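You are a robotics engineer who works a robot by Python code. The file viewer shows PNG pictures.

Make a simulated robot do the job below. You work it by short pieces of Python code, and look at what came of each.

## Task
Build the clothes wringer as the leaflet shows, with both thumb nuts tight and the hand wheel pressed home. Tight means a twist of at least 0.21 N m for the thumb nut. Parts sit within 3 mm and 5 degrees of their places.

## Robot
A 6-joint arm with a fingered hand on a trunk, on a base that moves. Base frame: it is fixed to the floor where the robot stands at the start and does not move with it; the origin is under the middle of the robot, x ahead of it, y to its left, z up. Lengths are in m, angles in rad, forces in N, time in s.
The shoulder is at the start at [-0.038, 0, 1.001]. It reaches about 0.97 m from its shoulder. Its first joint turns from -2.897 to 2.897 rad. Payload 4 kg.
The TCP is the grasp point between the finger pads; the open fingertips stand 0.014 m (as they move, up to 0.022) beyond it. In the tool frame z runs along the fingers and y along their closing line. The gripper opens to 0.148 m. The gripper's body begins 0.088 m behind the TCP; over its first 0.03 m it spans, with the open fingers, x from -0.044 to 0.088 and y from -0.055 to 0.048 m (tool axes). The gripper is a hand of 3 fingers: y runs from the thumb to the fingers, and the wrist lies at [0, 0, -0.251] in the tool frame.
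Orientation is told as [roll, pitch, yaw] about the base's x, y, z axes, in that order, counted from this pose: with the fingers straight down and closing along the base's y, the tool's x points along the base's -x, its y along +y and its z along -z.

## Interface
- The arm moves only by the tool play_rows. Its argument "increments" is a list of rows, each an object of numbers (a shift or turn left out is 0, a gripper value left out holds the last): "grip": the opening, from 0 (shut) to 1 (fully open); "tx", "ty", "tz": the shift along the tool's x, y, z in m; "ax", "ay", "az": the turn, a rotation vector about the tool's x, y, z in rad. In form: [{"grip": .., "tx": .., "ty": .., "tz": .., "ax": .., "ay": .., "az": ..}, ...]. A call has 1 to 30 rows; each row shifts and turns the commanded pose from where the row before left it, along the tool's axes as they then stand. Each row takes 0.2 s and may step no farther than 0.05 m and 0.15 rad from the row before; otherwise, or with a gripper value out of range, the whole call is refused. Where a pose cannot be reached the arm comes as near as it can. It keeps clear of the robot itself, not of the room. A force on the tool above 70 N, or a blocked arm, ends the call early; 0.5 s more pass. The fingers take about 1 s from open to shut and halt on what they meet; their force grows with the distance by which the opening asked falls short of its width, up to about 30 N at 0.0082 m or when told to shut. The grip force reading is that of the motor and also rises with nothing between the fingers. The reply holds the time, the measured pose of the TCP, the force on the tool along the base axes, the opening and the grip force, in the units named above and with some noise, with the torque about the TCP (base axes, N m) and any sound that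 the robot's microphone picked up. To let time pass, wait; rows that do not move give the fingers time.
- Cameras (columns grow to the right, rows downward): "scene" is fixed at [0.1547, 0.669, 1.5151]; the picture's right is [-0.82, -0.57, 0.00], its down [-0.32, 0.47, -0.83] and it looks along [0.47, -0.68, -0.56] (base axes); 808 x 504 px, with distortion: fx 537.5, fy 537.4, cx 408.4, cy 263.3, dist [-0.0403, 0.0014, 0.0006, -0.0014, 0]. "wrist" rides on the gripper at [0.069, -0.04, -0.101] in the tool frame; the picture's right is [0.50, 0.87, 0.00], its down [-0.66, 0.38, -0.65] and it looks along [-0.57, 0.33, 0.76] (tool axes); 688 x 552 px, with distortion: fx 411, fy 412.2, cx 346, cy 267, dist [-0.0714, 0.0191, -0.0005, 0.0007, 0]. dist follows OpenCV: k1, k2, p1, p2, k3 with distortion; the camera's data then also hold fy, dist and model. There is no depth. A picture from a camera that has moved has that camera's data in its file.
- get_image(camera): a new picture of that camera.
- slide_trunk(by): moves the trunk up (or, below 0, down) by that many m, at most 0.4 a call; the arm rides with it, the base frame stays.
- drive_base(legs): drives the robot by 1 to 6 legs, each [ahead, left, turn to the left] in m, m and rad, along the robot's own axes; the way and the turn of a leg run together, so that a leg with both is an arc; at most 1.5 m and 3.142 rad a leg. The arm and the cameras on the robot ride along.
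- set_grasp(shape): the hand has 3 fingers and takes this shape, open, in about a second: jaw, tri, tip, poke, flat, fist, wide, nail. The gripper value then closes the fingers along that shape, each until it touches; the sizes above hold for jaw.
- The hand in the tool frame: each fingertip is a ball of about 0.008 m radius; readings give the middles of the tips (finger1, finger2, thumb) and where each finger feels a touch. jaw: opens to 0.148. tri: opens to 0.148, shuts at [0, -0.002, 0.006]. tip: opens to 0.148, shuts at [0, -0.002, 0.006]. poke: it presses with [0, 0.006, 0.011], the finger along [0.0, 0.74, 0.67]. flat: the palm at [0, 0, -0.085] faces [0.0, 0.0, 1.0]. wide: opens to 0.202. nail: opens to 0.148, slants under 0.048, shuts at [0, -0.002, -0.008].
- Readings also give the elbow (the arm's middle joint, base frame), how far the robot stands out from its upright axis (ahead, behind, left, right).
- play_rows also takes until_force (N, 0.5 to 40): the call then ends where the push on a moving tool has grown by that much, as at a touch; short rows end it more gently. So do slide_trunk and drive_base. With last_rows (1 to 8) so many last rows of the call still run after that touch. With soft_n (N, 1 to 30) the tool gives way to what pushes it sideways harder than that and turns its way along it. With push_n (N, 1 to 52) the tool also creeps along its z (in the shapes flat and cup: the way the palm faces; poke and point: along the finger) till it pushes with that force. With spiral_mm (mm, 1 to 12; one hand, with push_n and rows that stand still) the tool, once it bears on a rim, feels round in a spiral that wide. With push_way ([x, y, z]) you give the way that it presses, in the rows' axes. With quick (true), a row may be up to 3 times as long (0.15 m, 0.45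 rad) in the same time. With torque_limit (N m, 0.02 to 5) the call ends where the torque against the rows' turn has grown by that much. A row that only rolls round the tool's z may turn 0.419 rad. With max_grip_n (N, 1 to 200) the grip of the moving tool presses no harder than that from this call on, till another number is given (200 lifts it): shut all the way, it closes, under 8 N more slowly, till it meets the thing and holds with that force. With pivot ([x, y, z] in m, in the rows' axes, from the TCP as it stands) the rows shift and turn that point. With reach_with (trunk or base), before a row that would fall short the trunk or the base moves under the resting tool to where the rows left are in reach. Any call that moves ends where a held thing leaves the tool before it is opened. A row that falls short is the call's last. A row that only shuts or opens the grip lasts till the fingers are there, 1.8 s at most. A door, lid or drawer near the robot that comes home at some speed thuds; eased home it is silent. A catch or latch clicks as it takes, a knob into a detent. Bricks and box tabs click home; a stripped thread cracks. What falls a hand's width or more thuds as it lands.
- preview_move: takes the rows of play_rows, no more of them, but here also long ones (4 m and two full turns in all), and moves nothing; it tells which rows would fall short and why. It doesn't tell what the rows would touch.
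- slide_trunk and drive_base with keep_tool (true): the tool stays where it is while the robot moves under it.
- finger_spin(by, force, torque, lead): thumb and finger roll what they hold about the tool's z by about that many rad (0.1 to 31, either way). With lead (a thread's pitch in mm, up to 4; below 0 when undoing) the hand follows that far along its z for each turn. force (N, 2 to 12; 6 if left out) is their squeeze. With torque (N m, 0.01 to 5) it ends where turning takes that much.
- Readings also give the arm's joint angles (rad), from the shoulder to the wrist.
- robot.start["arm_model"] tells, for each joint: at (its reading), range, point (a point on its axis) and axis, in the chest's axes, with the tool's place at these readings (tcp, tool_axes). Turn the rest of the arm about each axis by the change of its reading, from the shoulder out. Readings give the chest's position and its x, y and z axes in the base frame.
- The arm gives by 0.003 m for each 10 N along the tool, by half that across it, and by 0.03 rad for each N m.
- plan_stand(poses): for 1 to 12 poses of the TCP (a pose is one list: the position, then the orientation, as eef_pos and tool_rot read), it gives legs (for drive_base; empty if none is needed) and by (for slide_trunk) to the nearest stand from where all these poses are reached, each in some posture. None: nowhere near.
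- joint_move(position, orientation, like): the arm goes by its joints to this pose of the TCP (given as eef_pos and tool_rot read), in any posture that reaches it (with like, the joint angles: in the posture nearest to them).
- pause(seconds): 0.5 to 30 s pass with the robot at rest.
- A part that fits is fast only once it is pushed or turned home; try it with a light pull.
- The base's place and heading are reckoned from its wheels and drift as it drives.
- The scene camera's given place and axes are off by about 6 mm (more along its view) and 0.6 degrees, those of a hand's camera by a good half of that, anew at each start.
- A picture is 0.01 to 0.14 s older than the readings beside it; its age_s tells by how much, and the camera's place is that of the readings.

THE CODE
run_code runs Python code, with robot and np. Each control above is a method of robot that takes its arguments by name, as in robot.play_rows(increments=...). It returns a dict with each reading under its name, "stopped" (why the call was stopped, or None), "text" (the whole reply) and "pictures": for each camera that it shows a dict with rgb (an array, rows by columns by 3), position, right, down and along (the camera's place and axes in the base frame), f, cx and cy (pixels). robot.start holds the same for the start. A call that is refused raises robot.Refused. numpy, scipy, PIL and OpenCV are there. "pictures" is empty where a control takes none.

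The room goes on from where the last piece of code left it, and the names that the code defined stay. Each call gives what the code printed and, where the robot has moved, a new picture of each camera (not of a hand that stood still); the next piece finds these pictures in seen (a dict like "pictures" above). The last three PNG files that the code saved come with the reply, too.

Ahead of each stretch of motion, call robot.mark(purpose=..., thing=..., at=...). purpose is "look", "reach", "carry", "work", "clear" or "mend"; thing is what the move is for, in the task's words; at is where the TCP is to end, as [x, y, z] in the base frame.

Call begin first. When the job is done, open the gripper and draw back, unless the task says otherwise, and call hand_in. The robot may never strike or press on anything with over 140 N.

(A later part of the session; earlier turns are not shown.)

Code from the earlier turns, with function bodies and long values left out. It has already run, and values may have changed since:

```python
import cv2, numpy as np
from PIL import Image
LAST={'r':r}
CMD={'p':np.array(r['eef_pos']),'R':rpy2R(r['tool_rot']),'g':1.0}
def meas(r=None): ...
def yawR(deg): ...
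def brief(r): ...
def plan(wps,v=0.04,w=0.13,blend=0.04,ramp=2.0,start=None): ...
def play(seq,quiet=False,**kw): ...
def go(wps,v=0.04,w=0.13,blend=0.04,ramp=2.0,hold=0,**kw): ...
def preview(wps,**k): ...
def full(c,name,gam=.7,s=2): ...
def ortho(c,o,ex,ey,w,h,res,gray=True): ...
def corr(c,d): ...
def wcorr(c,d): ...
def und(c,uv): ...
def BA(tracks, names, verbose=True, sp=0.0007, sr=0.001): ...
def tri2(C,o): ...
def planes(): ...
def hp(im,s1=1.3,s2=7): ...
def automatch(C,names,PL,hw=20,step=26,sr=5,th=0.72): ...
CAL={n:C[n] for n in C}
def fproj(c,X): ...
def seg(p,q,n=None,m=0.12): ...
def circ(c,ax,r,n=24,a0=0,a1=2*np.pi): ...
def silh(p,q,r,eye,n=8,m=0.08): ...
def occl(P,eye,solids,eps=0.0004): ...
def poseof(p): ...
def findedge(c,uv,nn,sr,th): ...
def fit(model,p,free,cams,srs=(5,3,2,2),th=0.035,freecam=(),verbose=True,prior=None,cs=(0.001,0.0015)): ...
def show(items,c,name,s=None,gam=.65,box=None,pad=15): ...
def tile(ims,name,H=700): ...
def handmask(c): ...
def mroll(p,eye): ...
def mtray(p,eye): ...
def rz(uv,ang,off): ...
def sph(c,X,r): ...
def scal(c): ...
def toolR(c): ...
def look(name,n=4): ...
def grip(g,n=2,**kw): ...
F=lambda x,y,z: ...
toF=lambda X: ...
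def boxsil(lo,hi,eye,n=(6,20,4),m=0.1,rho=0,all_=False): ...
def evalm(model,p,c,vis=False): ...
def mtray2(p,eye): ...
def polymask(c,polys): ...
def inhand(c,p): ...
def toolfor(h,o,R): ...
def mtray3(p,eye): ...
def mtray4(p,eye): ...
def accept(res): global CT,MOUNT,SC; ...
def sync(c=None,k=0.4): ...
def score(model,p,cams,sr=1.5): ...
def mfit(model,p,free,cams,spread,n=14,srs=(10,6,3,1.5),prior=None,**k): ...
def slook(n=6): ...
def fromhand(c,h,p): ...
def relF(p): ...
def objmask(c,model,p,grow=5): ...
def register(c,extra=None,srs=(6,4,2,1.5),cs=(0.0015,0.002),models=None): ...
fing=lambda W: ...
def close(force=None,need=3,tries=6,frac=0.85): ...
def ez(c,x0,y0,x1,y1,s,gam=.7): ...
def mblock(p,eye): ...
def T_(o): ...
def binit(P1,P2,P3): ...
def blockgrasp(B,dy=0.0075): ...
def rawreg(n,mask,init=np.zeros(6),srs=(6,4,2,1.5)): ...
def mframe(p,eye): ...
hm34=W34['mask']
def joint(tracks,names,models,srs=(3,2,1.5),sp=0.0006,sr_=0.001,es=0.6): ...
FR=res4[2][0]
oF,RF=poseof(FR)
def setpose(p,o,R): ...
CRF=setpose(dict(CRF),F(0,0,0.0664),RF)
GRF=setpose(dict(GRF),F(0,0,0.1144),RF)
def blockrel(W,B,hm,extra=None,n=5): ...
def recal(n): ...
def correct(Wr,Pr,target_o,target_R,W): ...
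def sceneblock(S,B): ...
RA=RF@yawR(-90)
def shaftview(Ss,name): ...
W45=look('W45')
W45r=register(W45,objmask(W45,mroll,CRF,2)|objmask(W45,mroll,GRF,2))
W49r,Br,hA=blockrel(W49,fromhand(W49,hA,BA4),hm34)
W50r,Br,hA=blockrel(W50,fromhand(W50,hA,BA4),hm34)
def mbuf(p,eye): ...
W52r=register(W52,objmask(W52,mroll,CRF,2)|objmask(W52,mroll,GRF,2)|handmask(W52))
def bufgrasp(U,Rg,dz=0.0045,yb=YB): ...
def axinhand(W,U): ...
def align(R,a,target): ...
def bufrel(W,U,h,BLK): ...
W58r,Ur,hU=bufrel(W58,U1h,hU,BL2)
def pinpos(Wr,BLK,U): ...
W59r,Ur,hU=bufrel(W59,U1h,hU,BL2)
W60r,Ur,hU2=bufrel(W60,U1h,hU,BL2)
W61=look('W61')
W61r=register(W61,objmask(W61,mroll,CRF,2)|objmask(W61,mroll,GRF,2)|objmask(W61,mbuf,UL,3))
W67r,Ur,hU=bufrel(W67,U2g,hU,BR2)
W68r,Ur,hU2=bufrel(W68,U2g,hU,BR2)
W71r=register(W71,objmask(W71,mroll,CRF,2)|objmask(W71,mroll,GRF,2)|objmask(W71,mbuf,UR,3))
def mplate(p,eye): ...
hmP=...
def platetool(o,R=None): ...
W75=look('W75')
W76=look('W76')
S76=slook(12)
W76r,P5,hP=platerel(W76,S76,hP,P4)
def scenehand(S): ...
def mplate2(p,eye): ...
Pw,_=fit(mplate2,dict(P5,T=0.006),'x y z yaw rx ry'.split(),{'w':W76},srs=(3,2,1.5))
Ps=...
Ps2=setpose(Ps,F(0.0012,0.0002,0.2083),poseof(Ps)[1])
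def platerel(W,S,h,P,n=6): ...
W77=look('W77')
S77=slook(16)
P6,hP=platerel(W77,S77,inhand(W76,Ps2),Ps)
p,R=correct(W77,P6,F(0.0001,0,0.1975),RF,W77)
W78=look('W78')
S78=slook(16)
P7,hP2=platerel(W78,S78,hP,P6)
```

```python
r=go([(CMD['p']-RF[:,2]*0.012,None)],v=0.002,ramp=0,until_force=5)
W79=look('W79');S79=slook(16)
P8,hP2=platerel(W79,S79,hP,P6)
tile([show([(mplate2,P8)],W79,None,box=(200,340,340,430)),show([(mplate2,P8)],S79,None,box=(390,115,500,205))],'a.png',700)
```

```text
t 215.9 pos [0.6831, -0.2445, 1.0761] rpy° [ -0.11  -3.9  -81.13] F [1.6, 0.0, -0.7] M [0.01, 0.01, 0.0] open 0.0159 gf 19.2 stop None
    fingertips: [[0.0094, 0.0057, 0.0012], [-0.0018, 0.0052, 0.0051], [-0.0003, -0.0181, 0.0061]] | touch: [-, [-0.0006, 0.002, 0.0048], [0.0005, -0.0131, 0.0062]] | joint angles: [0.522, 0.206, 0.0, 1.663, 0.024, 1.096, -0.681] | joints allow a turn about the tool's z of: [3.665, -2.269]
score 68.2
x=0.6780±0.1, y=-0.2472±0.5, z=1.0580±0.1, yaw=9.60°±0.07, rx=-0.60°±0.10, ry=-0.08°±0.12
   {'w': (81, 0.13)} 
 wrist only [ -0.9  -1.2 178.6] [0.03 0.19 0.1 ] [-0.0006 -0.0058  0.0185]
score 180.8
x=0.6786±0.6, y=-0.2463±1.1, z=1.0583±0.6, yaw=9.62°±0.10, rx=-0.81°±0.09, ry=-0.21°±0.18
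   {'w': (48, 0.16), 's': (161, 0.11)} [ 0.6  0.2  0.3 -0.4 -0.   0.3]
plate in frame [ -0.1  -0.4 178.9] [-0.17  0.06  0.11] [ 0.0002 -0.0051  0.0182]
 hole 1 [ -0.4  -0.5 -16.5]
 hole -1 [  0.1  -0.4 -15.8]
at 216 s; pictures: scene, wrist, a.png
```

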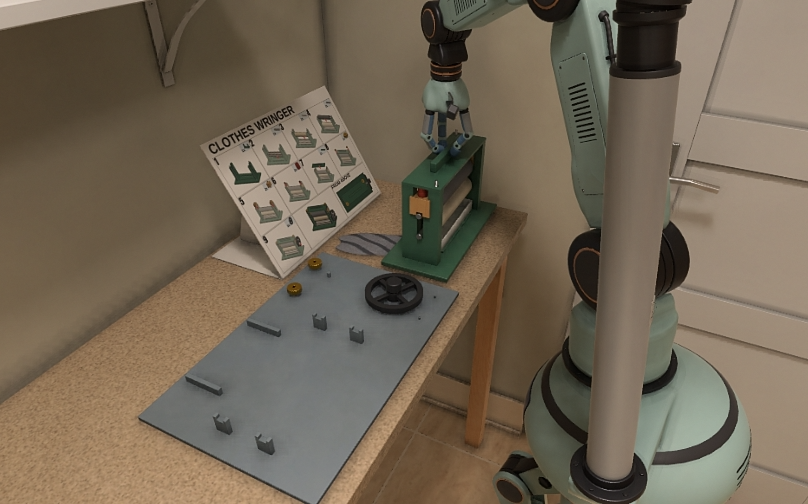

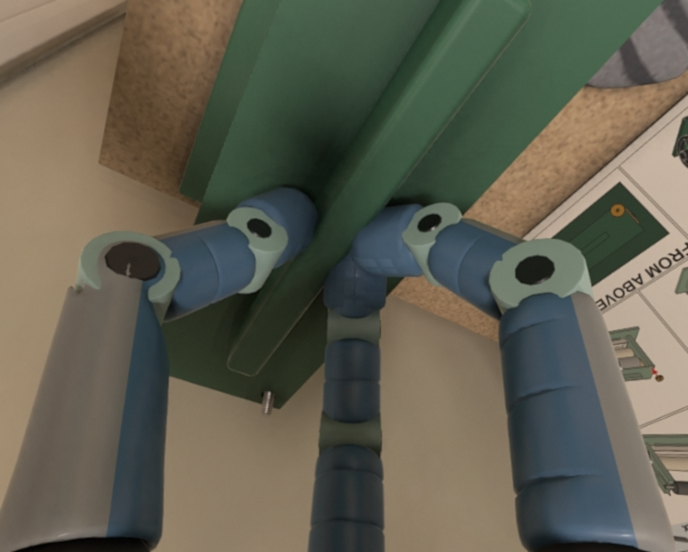

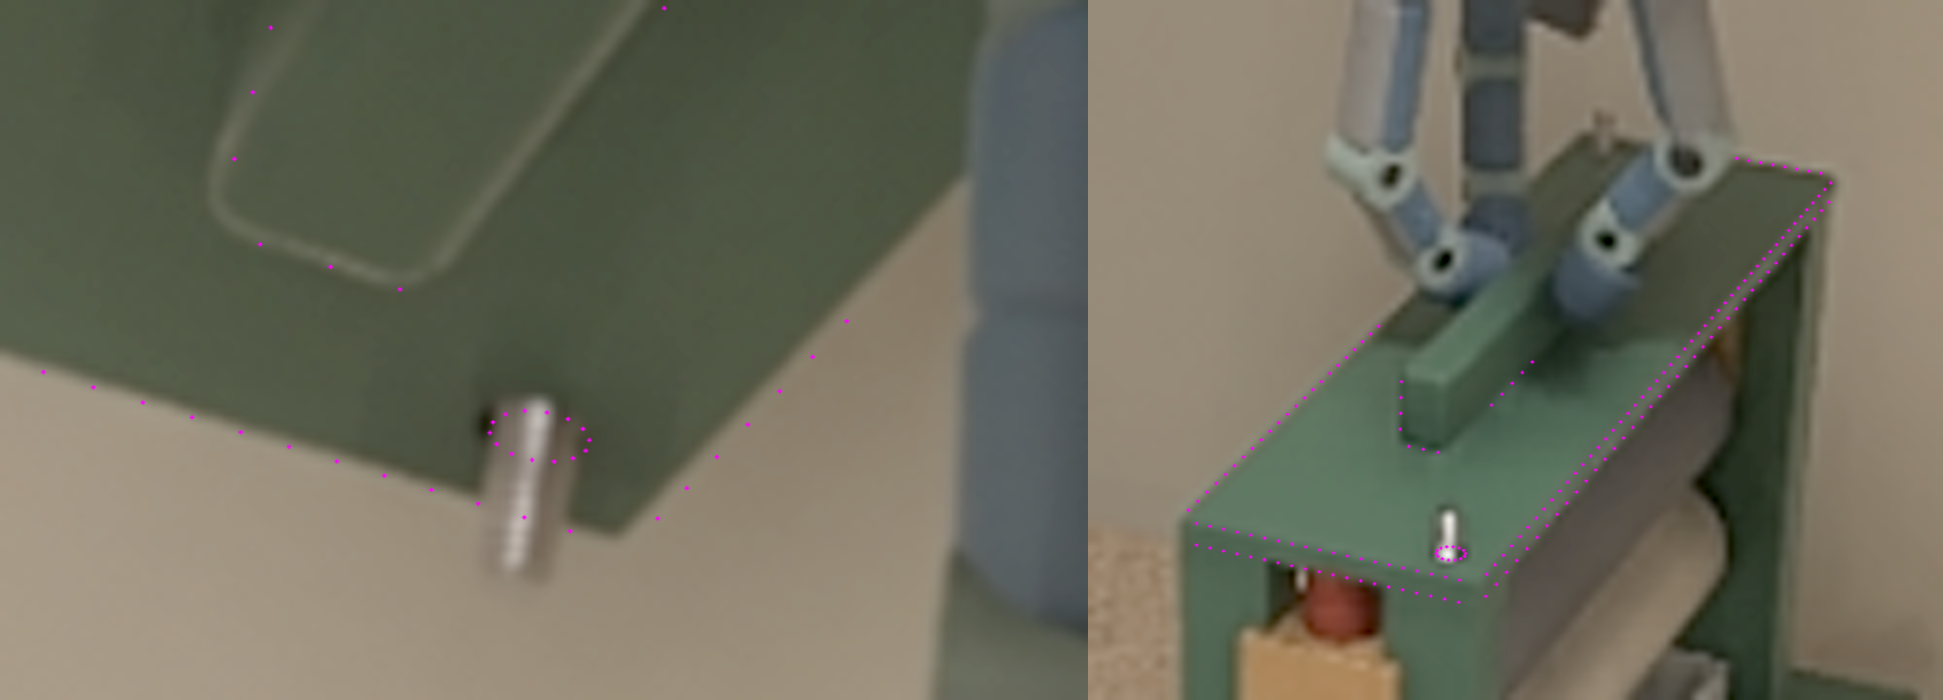

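```python
N1=dict(x=0.8025,y=0.1087,z=0.887,r=0.013,h=0.01,rh=0.0027,yaw=0,rx=FR['rx'],ry=FR['ry'])
N2=dict(N1,x=0.825,y=0.018)
def crop(c,X,rad=0.028,H=380):
    uv=fproj(c,np.array([X]))[0];k=rad*c['f']/np.linalg.norm(X-c['position']);x0,y0=int(max(0,uv[0]-k)),int(max(0,uv[1]-k));x1,y1=int(uv[0]+k),int(uv[1]+k)
    a=ez(c,x0,y0,x1,y1,H/(2*k),0.6);return cv2.resize(a,(H,H))
rows=[]
for N,ns in((N1,['W46','W54','W56','W73']),(N2,['W45','W48','W73','W52'])):
    X_=np.array([N['x'],N['y'],N['z']-0.005]);rows.append(np.hstack([crop(CAL[n],X_) for n in ns]+[crop(S79,X_)]))
Image.fromarray(np.vstack(rows)).save('a.png')
tile([ez(W61,170,470,300,552,7),ez(W75,420,430,520,552,7),ez(W45,395,350,500,470,7)],'b.png',700)
```

```text
at 216 s; pictures: a.png
```

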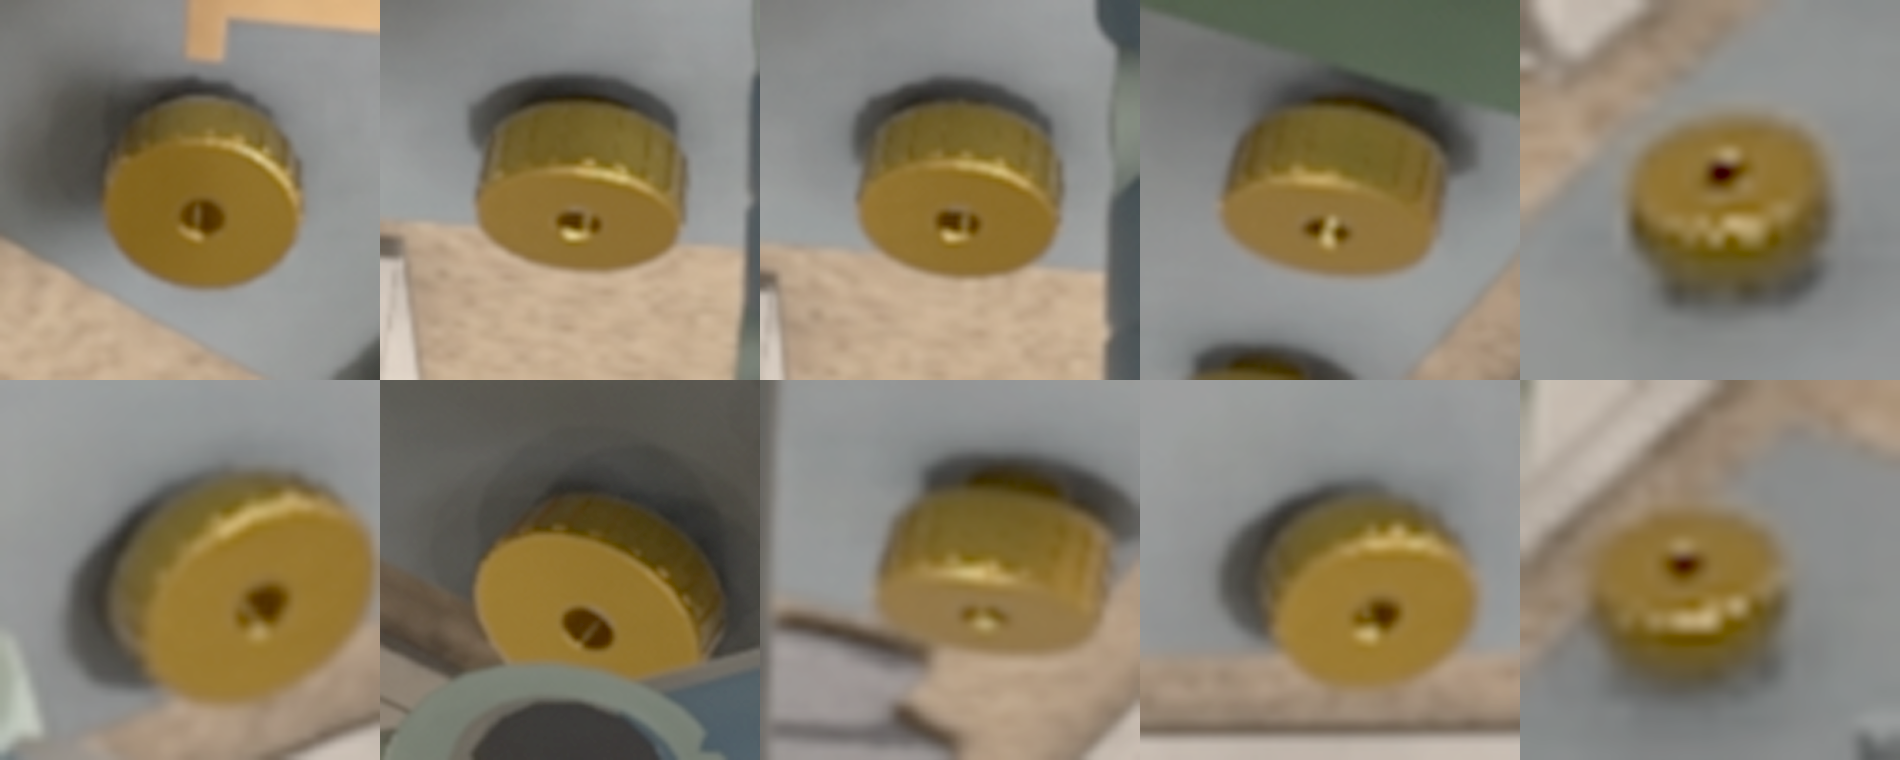

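```python
def mnut(p,eye):
    r,h,rh,rc,H=[p[k] for k in('r','h','rh','rc','H')]
    E=[circ((0,0,0),(0,0,1),r-0.0004,32),circ((0,0,-h),(0,0,1),r-0.0003,32),circ((0,0,0),(0,0,1),rh,12)]+silh((0,0,0),(0,0,-h),r,eye,4,.2)
    if p.get('col'): E.append(circ((0,0,-H),(0,0,1),rc,24))
    return E,[('c',(0,0,-h),(0,0,0),r-0.0005),('c',(0,0,-H),(0,0,-h),rc)]
N1=dict(N1,r=0.015,h=0.011,rc=0.008,H=0.017,rh=0.003,x=0.8035)
cams={}
for n in ['W46','W53','W54','W56','W72','W73','W75']:
    c=dict(CAL[n]);c['mask']=handmask(c);cams[n]=c
cams['S']=dict(S79,mask=np.zeros((504,808),bool))
N1,cc=fit(mnut,N1,'x y z r h rh'.split(),cams,srs=(5,3,2,1.5),freecam=tuple(cams),cs=(0.0007,0.001))
a=np.hstack([cv2.resize(show([(mnut,dict(N1,col=1))],cc[k],None,pad=8),(380,380)) for k in('W46','W54','W72','W73','S')])
cams={}
for n in ['W45','W48','W49','W50','W52','W61','W72','W73','W74']:
    c=dict({'W45':W45r,'W49':W49r,'W50':W50r,'W52':W52r,'W61':W61r}.get(n,CAL[n]));c['mask']=handmask(c)|(hm34 if n=='W48' else False);cams[n]=c
cams['S']=dict(S79,mask=np.zeros((504,808),bool))
N2=mfit(mnut,dict(N1,x=0.827,y=0.018),'x y z'.split(),cams,dict(x=.002,y=.002),n=3,srs=(6,4,2,1.5))
N2,cc=fit(mnut,N2,'x y z r h rh'.split(),cams,srs=(3,2,1.5),freecam=tuple(cams),cs=(0.0007,0.001))
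b=np.hstack([cv2.resize(show([(mnut,dict(N2,col=1))],cc[k],None,pad=8),(380,380)) for k in('W45','W48','W72','W73','S')])
Image.fromarray(np.vstack([a,b])).save('a.png')
tile([ez(W61,170,470,300,552,7),ez(W45,395,350,500,470,7)],'b.png',700)
```

```text
x=0.8014±0.4, y=0.1096±0.3, z=0.8874±0.4, r=0.0144±0.0, h=0.0095±0.1, rh=0.0029±0.1
   {'W46': (68, 0.19), 'W53': (68, 0.16), 'W54': (66, 0.19), 'W56': (67, 0.17), 'W72': (69, 0.18), 'W73': (68, 0.19), 'W75': (69, 0.29), 'S': (68, 0.13)} [ 0.3 -0.2 -0.2 -0.2  0.  -0.1 -0.1 -0.1  0.  -0.   0.  -0.   0.6 -0.3  0.5 -0.1 -0.2 -0.2  0.2 -0.1  0.1 -0.  -0.  -0.   0.2  0.5 -0.4  0.3 -0.
  0.2 -0.9 -0.2  0.3 -0.2  0.1 -0.5 -0.3  0.3 -0.3  0.3  0.4  0.1  0.1  0.1  0.   0.  -0.1  0.1]
score 495.1
x=0.8278±0.1, y=0.0225±0.1, z=0.8872±0.1
   {'W45': (70, 0.32), 'W48': (22, 0.72), 'W49': (66, 0.36), 'W50': (68, 0.27), 'W52': (70, 0.35), 'W61': (68, 0.47), 'W72': (64, 0.58), 'W73': (66, 0.58), 'W74': (68, 0.27), 'S': (68, 0.23)} 
x=0.8277±0.4, y=0.0228±0.3, z=0.8871±0.4, r=0.0145±0.0, h=0.0092±0.1, rh=0.0028±0.1
   {'W45': (68, 0.2), 'W48': (30, 0.33), 'W49': (69, 0.23), 'W50': (69, 0.24), 'W52': (69, 0.17), 'W61': (69, 0.22), 'W72': (71, 0.25), 'W73': (68, 0.22), 'W74': (68, 0.16), 'S': (69, 0.16)} [-0.   0.4 -0.   0.2  0.1  0.2  0.4 -0.5  0.2 -0.1 -0.2 -0.1  0.1 -0.2  0.  -0.1 -0.1 -0.1  0.1  0.2  0.2  0.1 -0.1  0.1 -0.4  0.3 -0.1  0.2  0.3
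  0.3 -0.2 -0.3 -0.2 -0.3  0.2 -0.1  0.6  0.4 -0.2  0.3 -0.2  0.5 -0.5 -0.3  0.2 -0.2  0.1 -0.4 -0.2  0.1 -0.2  0.2  0.1 -0.1  0.1 -0.   0.1 -0.2
 -0.3  0.1]
at 216 s; pictures: a.png, b.png
```

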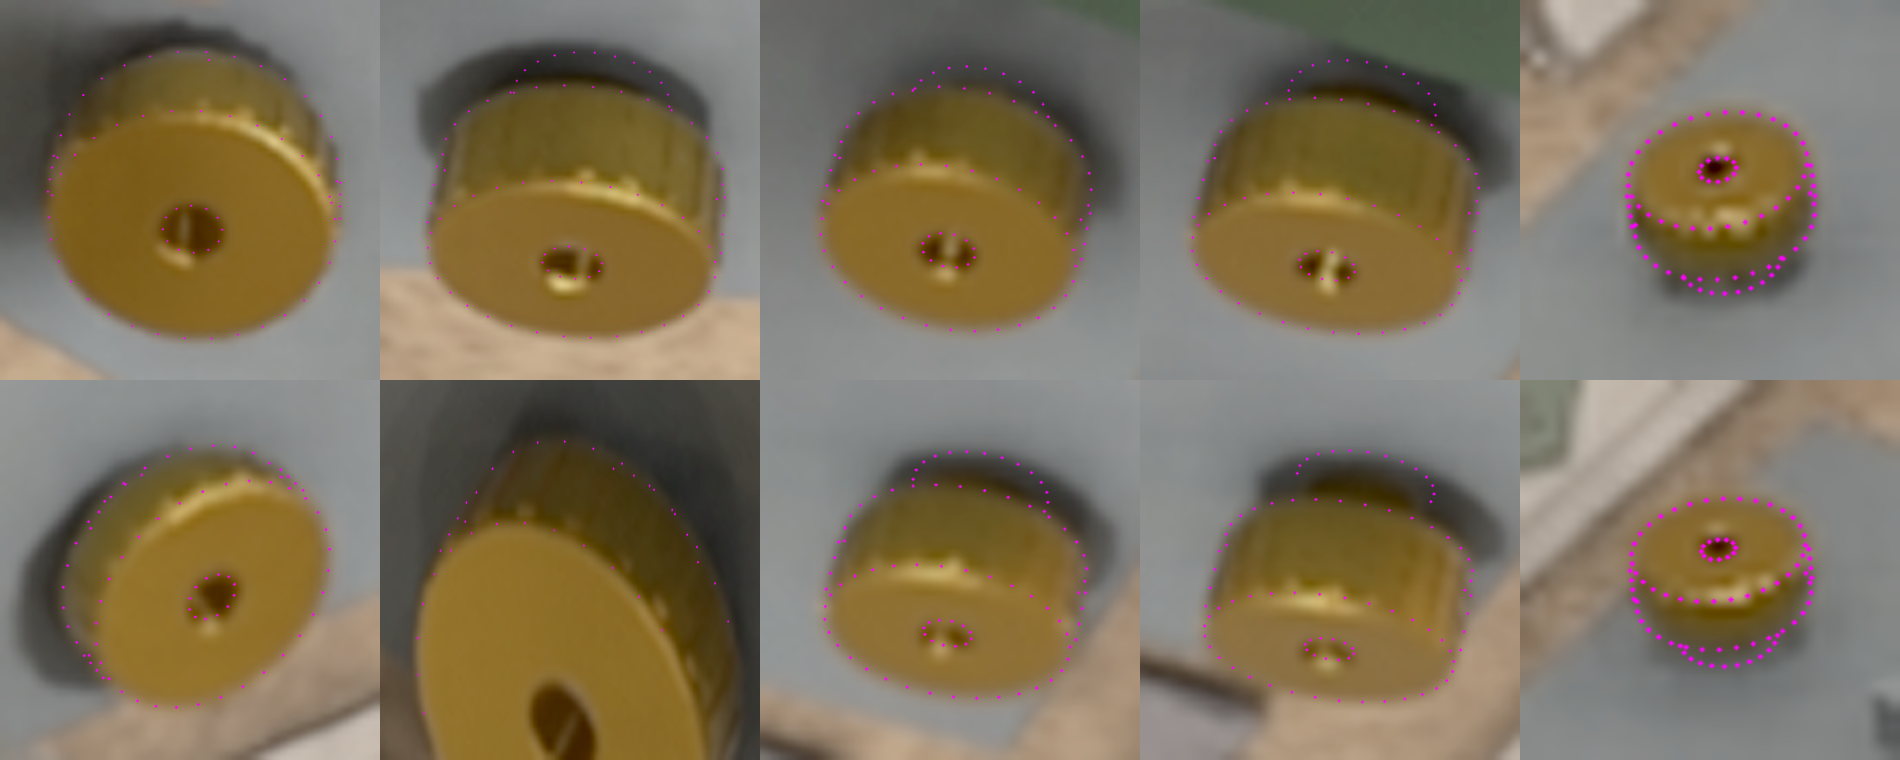

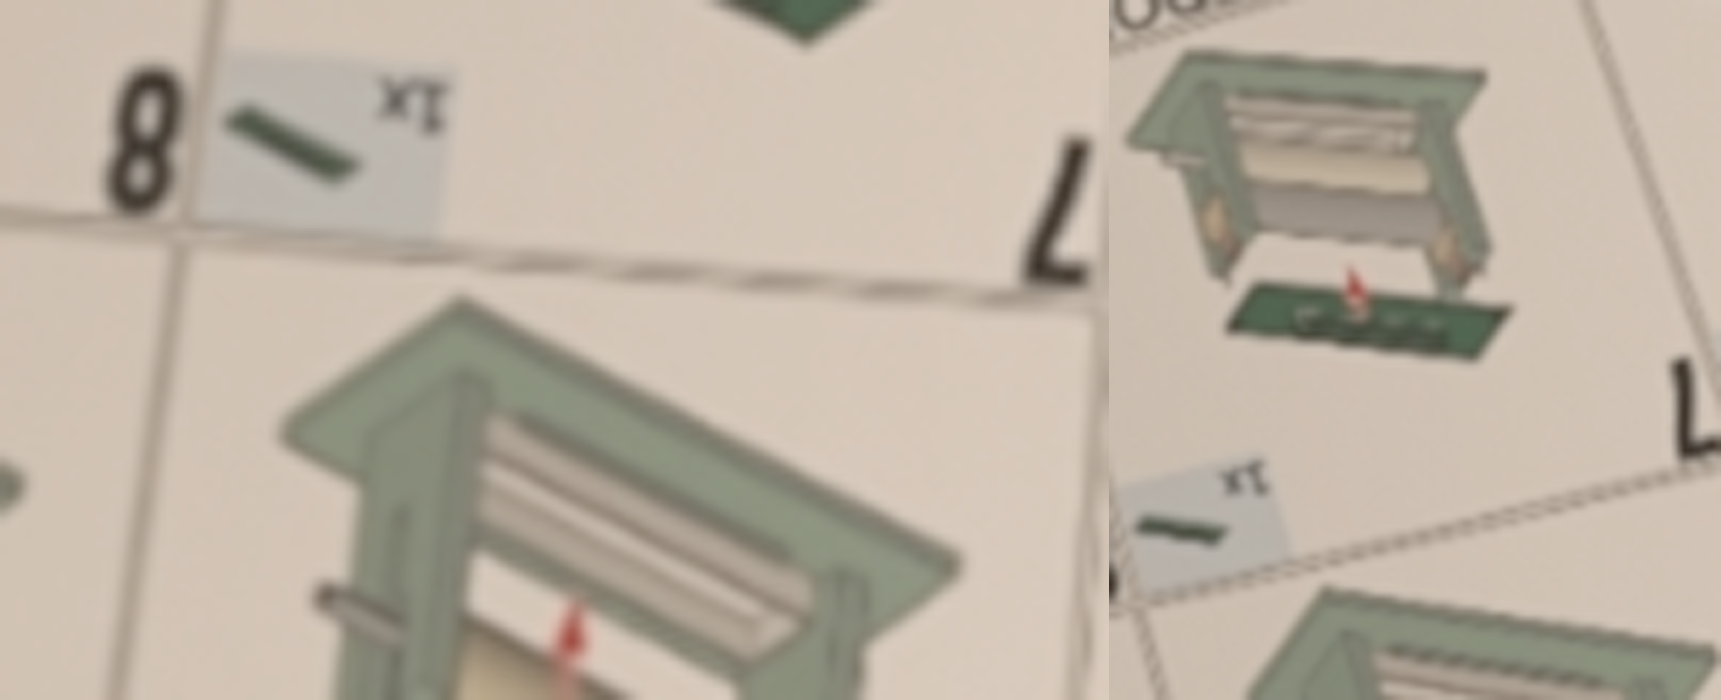

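```python
ims=[]
for c,k in((W58r,1),(W59r,1),(W60r,1),(W67r,-1),(W68r,-1),(W71r,-1)):
    cen=F(-0.028*k,0.128*k,0.173);d=c['position']-cen;d=d-RF[:,2]*(RF[:,2]@d);d/=np.linalg.norm(d);s=np.cross(RF[:,2],d)
    im=ortho(c,cen+d*0.003-s*0.005+RF[:,2]*0.018,s,-RF[:,2],200,400,0.00005,gray=False);ims.append((255*(im/255.)**.7).astype(np.uint8))
Image.fromarray(cv2.resize(np.hstack(ims),None,fx=1.5,fy=1.5)).save('a.png')
```

```text
at 216 s; pictures: a.png
```

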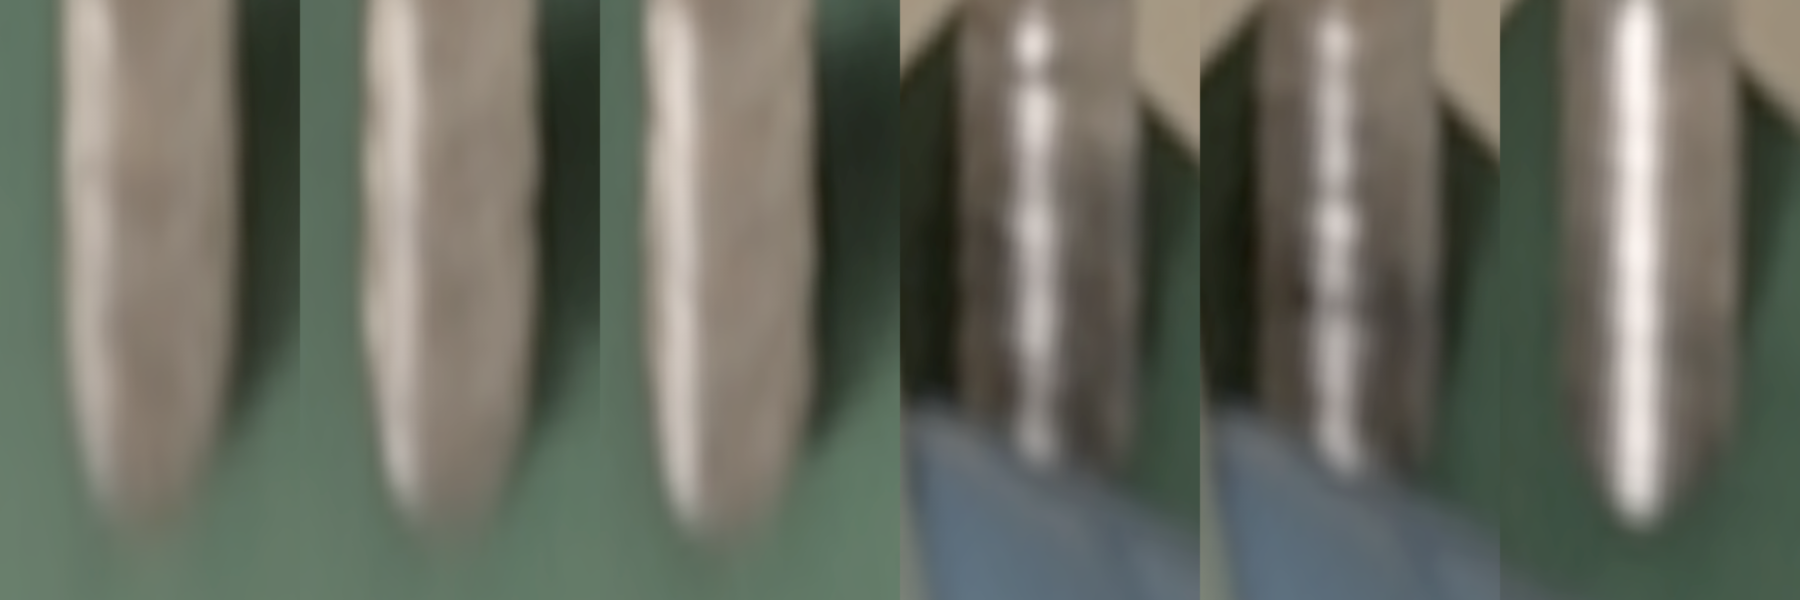

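```python
robot.mark(purpose='clear',thing='top plate',at=(CMD['p']+[0,0,0.04]).round(4).tolist())
pc=CMD['p'].copy();Rc=CMD['R'].copy()
r=play([(pc,Rc,0.2),(pc,Rc,0.3),(pc+[0,0,0.003],Rc,0.34)]+plan([(pc+[0,0.004,0.04],RA,0.34)],v=0.02,ramp=1,start=(pc+[0,0,0.003],Rc,0.34)),max_grip_n=8)
oN=poseof(N1)[0];Rg=RF@yawR(-70);pN=oN-RF[:,2]*0.005-Rg@[0,0,0.006]
robot.mark(purpose='reach',thing='first thumb nut',at=pN.round(4).tolist())
r=robot.set_grasp(shape='tip');LAST['r']=r;brief(r);CMD['g']=1.0
```

```text
t 219.3 pos [0.6838, -0.2391, 1.1147] rpy° [  0.57  -0.69 -80.62] F [0.6, -0.1, 0.6] M [-0.02, -0.01, 0.01] open 0.0485 gf 0.0 stop None
    fingertips: [[0.0277, 0.0158, 0.0064], [-0.0282, 0.016, 0.0059], [0.0004, -0.0335, 0.0061]] | joint angles: [0.546, 0.19, 0.0, 1.574, 0.082, 1.23, -0.731] | joints allow a turn about the tool's z of: [3.665, -2.269]
t 220.2 pos [0.6838, -0.2393, 1.1143] rpy° [  0.46  -0.69 -80.62] F [0.4, 0.0, 0.8] M [-0.01, 0.0, 0.01] open 0.1407 gf 0.0 stop None
    fingertips: [[0.0704, 0.0414, 0.0064], [-0.0705, 0.0402, 0.0058], [-0.0004, -0.0817, 0.0065]] | joint angles: [0.546, 0.19, 0.0, 1.574, 0.082, 1.23, -0.731]
at 220 s; pictures: scene, wrist
```

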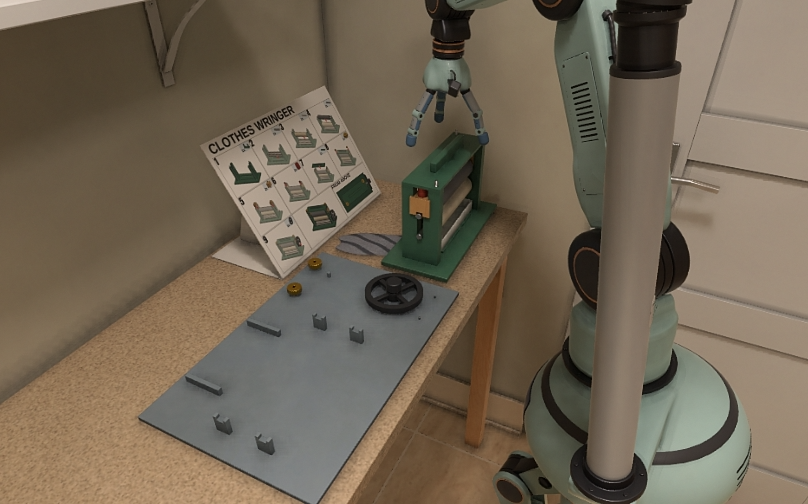

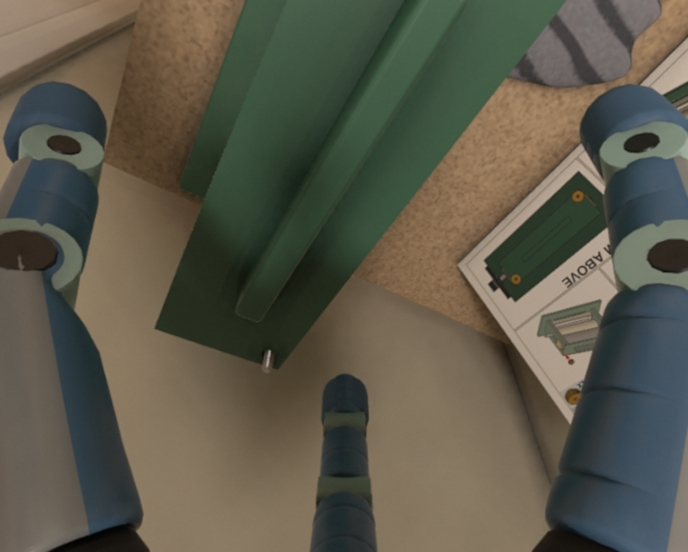

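```python
Rg=RF@yawR(-82);pN=oN-RF[:,2]*0.005-Rg@[0,0,0.006]
r=go([(F(0.01,0.1,0.232),None,0.33),(F(0.05,0.22,0.205),Rg),(pN+[0,0,0.045],Rg)],v=0.042,w=0.12,blend=0.06)
W80=look('W80');W80['mask']=handmask(W80)
N1b,_=fit(mnut,N1,'x y z'.split(),{'w':W80},srs=(6,4,2,1.5));N1c,_=fit(mnut,dict(N1b,z=N1['z']),'x y'.split(),{'w':W80},srs=(3,2,1.5))
print(CMD['p']-W80['tool'][0])
show([(mnut,N1b)],W80,'a.png')
```

```text
t 223.7 pos [0.8039, 0.111, 0.9336] rpy° [  0.46  -0.86 -72.36] F [0.3, 0.4, -0.3] M [0.01, 0.01, -0.01] open 0.048 gf 0.1 stop None
    fingertips: [[0.0287, 0.0159, 0.0059], [-0.0285, 0.0153, 0.0062], [0.0, -0.0317, 0.0055]] | joint angles: [-0.209, 0.538, 0.0, 1.532, -0.058, 0.911, -0.063] | joints allow a turn about the tool's z of: [2.967, -2.793]
x=0.8021±0.2, y=0.1090±0.2, z=0.8867±0.4
   {'w': (66, 0.3)} 
x=0.8019±0.1, y=0.1092±0.1
   {'w': (66, 0.32)} 
[-0.0019 -0.0014  0.0001]
at 224 s; pictures: scene, wrist, a.png
```

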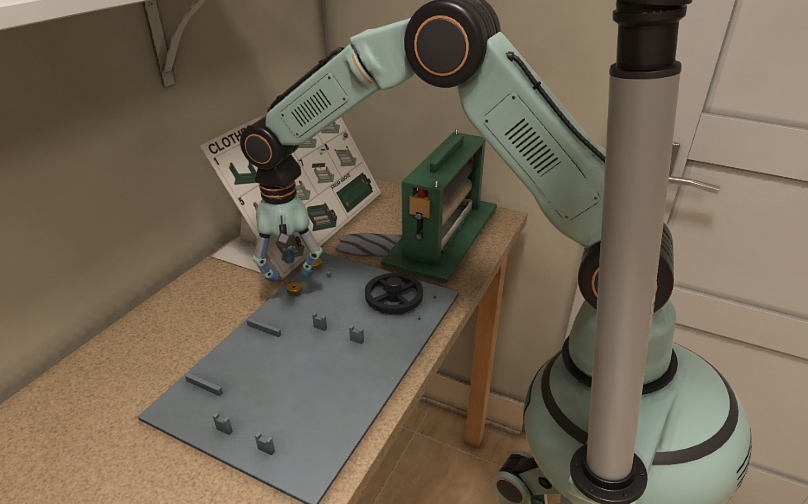

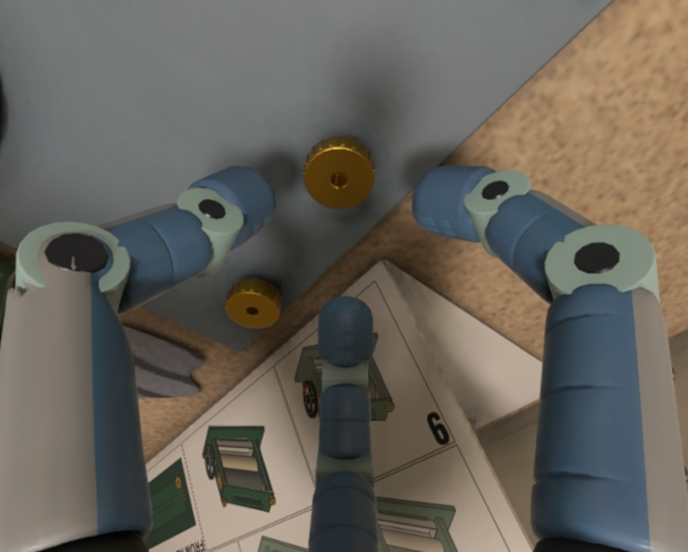

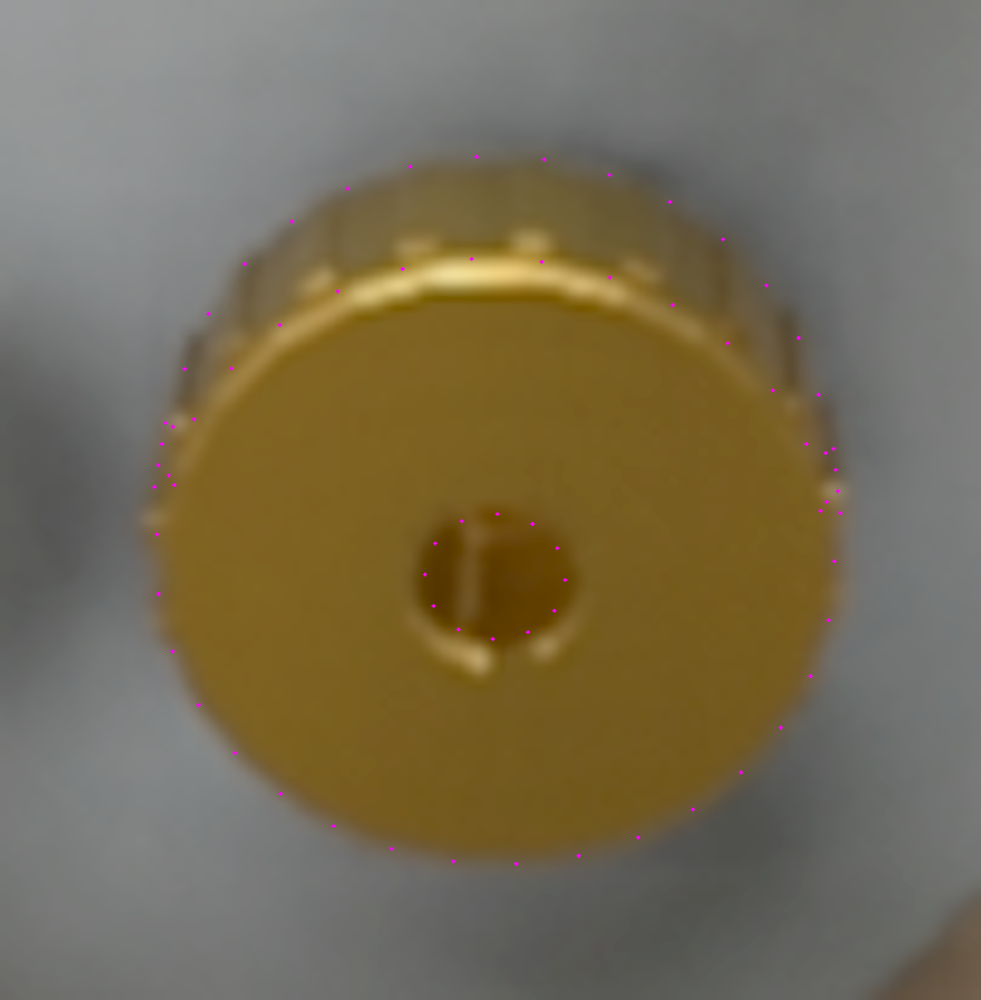

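```python
oN=np.array([0.8019,0.1092,0.8871]);pN=oN-RF[:,2]*0.0047-Rg@[0,0,0.006]+(CMD['p']-W80['tool'][0])*0.9
r=go([(pN+[0,0,0.018],Rg),(pN,Rg)],v=0.018,ramp=1.5)
W81=look('W81');W81['mask']=handmask(W81)
N1d,_=fit(mnut,N1b,'x y z'.split(),{'w':W81},srs=(6,4,2,1.5));hN=inhand(W81,N1d);print(hN[0])
assert np.hypot(*hN[0][:2])<0.002 and abs(hN[0][2]-0.0013)<0.0017
r=close(6)
W82=look('W82')
hmN=polymask(W82,[[(0,215),(200,185),(270,180),(312,190),(308,225),(300,250),(240,290),(150,320),(150,552),(0,552)],[(380,185),(430,175),(500,175),(650,230),(688,552),(520,552),(520,300),(390,258),(380,225)],[(312,278),(378,278),(385,552),(305,552)]]);W82['mask']=hmN
N1e,_=fit(mnut,N1d,'x y z rx ry'.split(),{'w':W82},srs=(4,3,2,1.5));print(axinhand(W82,N1e))
show([(mnut,N1e)],W82,'a.png',pad=40)
```

```text
t 224.7 pos [0.8016, 0.1072, 0.8881] rpy° [  0.46  -0.74 -72.25] F [-0.2, 0.1, -0.3] M [0.01, 0.0, -0.03] open 0.048 gf 0.0 stop None
    fingertips: [[0.0287, 0.0159, 0.0059], [-0.0285, 0.0153, 0.0062], [0.0, -0.0317, 0.0055]] | joint angles: [-0.202, 0.602, 0.0, 1.56, -0.061, 0.819, -0.065] | joints allow a turn about the tool's z of: [2.967, -2.967]
x=0.8011±0.1, y=0.1089±0.1, z=0.8883±0.2
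   {'w': (67, 0.3)} 
[ 0.0017 -0.0002  0.0002]
t 230.0 pos [0.8014, 0.1074, 0.8883] rpy° [  0.46  -0.74 -72.36] F [-0.3, 0.5, 0.1] M [0.04, 0.0, 0.0] open 0.0223 gf 4.0 stop None
    mean force: [-0.13, 0.21, 0.62] | fingertips: [[0.0172, 0.0099, 0.0059], [-0.0147, 0.0088, 0.0059], [0.0003, -0.0201, 0.0063]] | touch: [[0.0128, 0.0053, 0.0051], [-0.0111, 0.0047, 0.0059], [-0.0003, -0.0137, 0.006]] | joint angles: [-0.202, 0.6, 0.0, 1.562, -0.061, 0.817, -0.065]
x=0.8001±0.2, y=0.1093±0.2, z=0.8892±0.4, rx=0.14°±0.65, ry=0.12°±0.60
   {'w': (36, 0.2)} 
(array([ 0.0021, -0.0009, -0.0006]), array([ 0.0164, -0.0093,  0.9998]))
at 230 s; pictures: scene, wrist, a.png
```

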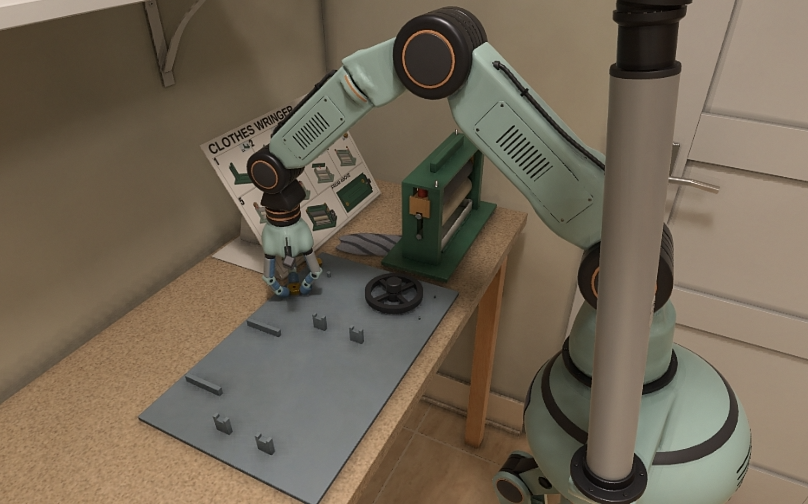

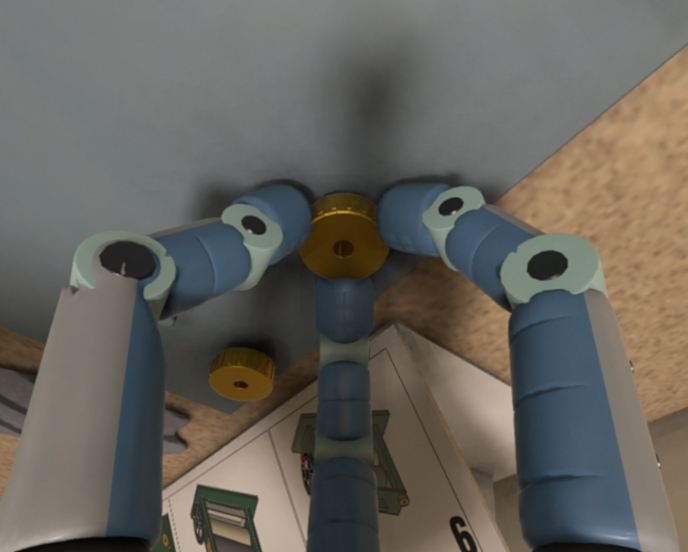

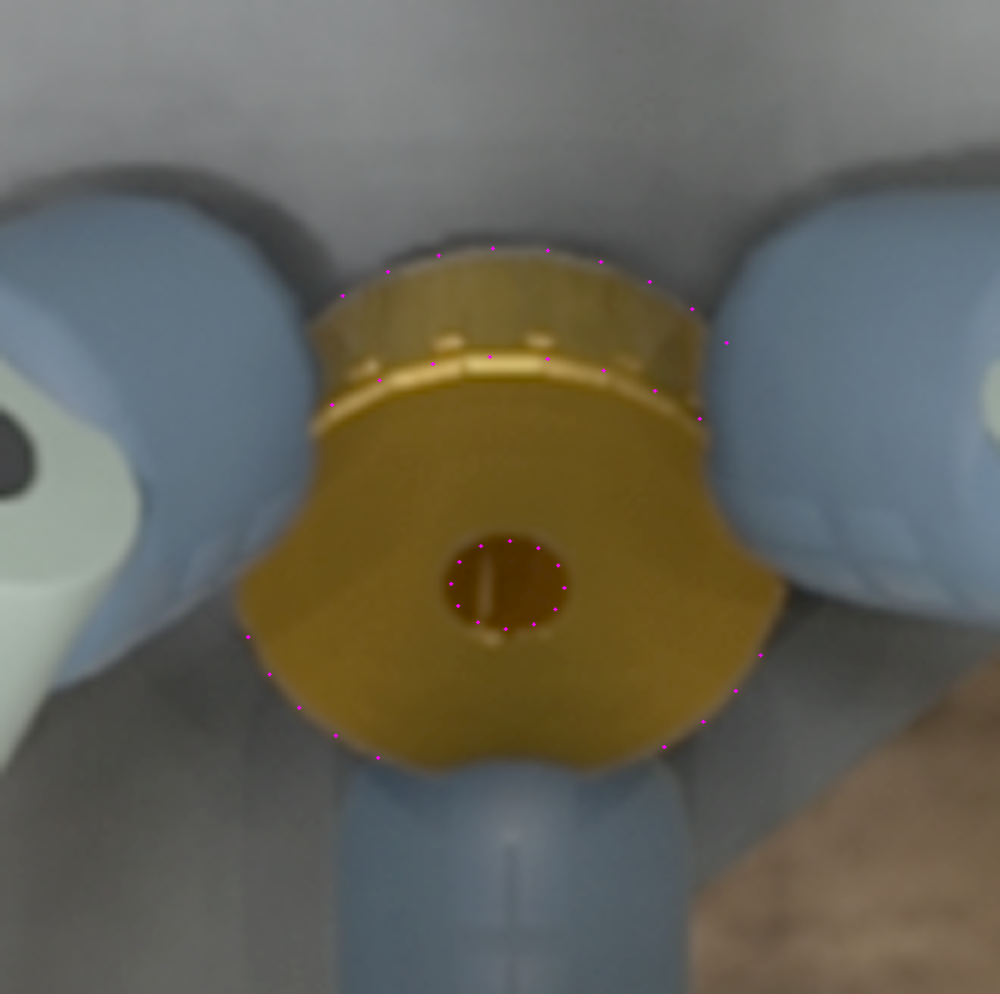

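```python
N1e=dict(N1e,rh=0.0032,H=0.0155,rc=0.006)
tN=np.array([0.0016,-0.0006,0.0001]);SL=np.array([-0.028,0.128,0.189])
RN=RF@yawR(38);tp=F(SL[0],SL[1],0.224)-RN@tN
wps=[(CMD['p']+[-0.003,-0.003,0.035],None),(np.array([0.74,0.03,1.02]),RF@yawR(-25)),(F(-0.015,0.185,0.228),RN),(tp,RN)]
preview(wps)
robot.mark(purpose='carry',thing='first thumb nut',at=F(SL[0],SL[1],0.2045).round(4).tolist())
r=go(wps,v=0.032,w=0.14,blend=0.05,hold=1)
PS=setpose(P8,F(0,0,0.179),RF)
def mtop(p,eye):   # frame with the plate on
    E,S=mframe(p,eye);E2,S2=mplate2(PS,eye-np.array([0,0,0.179]));up=np.array([0,0,0.179])
    E2=[(e[0]+up,)+tuple(e[1:]) for e in E2];S2=[(s[0],np.array(s[1])+up,np.array(s[2])+up)+tuple(s[3:]) for s in S2]
    return E+E2,S+S2
def nutrel(W,N,h):
    W['mask']=hmN
    N,_=fit(mnut,fromhand(W,h,N),'x y z rx ry'.split(),{'h':W},srs=(3,2,1.5));h=inhand(W,N)
    fm=objmask(W,mnut,N,3)|(objmask(W,mroll,CRF,2)|objmask(W,mroll,GRF,2))&~objmask(W,mplate2,PS,3)
    Wr=register(W,fm,srs=(5,3,2,1.5),models=mtop);Nr=fromhand(Wr,h,N);o,R=poseof(Nr)
    print('top',(toF(o)*1e3).round(1),'bottom',(toF(o-R[:,2]*N['H'])*1e3).round(1),'axis',(RF.T@R[:,2]).round(3),'in hand',h[0],'TCP',(toF(Wr['tool'][0])*1e3).round(1));return Wr,Nr,h
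W83=look('W83');S83=slook(10);hN=inhand(W82,N1e)
W83r,Nr,hN=nutrel(W83,N1e,hN)
tile([show([(mnut,Nr),(mtop,FR)],W83r,None,box=(220,20,480,320)),show([(mnut,dict(Nr,col=1)),(mtop,FR)],S83,None,box=(405,140,470,215))],'a.png',1000)
```

```text
every row is in reach
fingertips at the last pose, as now bent (base frame): [[0.612, -0.128, 1.096], [0.634, -0.105, 1.096], [0.646, -0.136, 1.096]]
t 234.4 pos [0.6307, -0.1228, 1.1022] rpy° [-0.86  0.06 47.33] F [-0.1, -0.3, -0.8] M [0.02, -0.01, 0.02] open 0.0218 gf 6.0 stop None
    fingertips: [[0.0166, 0.0089, 0.0066], [-0.0159, 0.0071, 0.0061], [0.0003, -0.0201, 0.0063]] | touch: [[0.0132, 0.0049, 0.0062], [-0.0112, 0.0044, 0.0058], [0.0, -0.0137, 0.0059]] | joint angles: [0.34, -0.058, 0.0, 1.929, 0.051, 1.11, -2.754] | joints allow a turn about the tool's z of: [5.76, -0.175]
x=0.6314±0.1, y=-0.1233±0.3, z=1.1001±0.4, rx=1.22°±0.67, ry=0.87°±0.68
   {'h': (41, 0.23)} 

   {'c': (96, 0.27)} [ 0.6  0.4  1.  -1.1  3.5  1. ]
tool shift (frame mm) [0.3 0.2 0.9]
top [-25.9 128.4 223.1] bottom [-26.2 128.3 207.6] axis [0.023 0.011 1.   ] in hand [ 0.0004 -0.0006  0.0015] TCP [-26.  129.1 224.6]
at 234 s; pictures: scene, wrist, a.png
```

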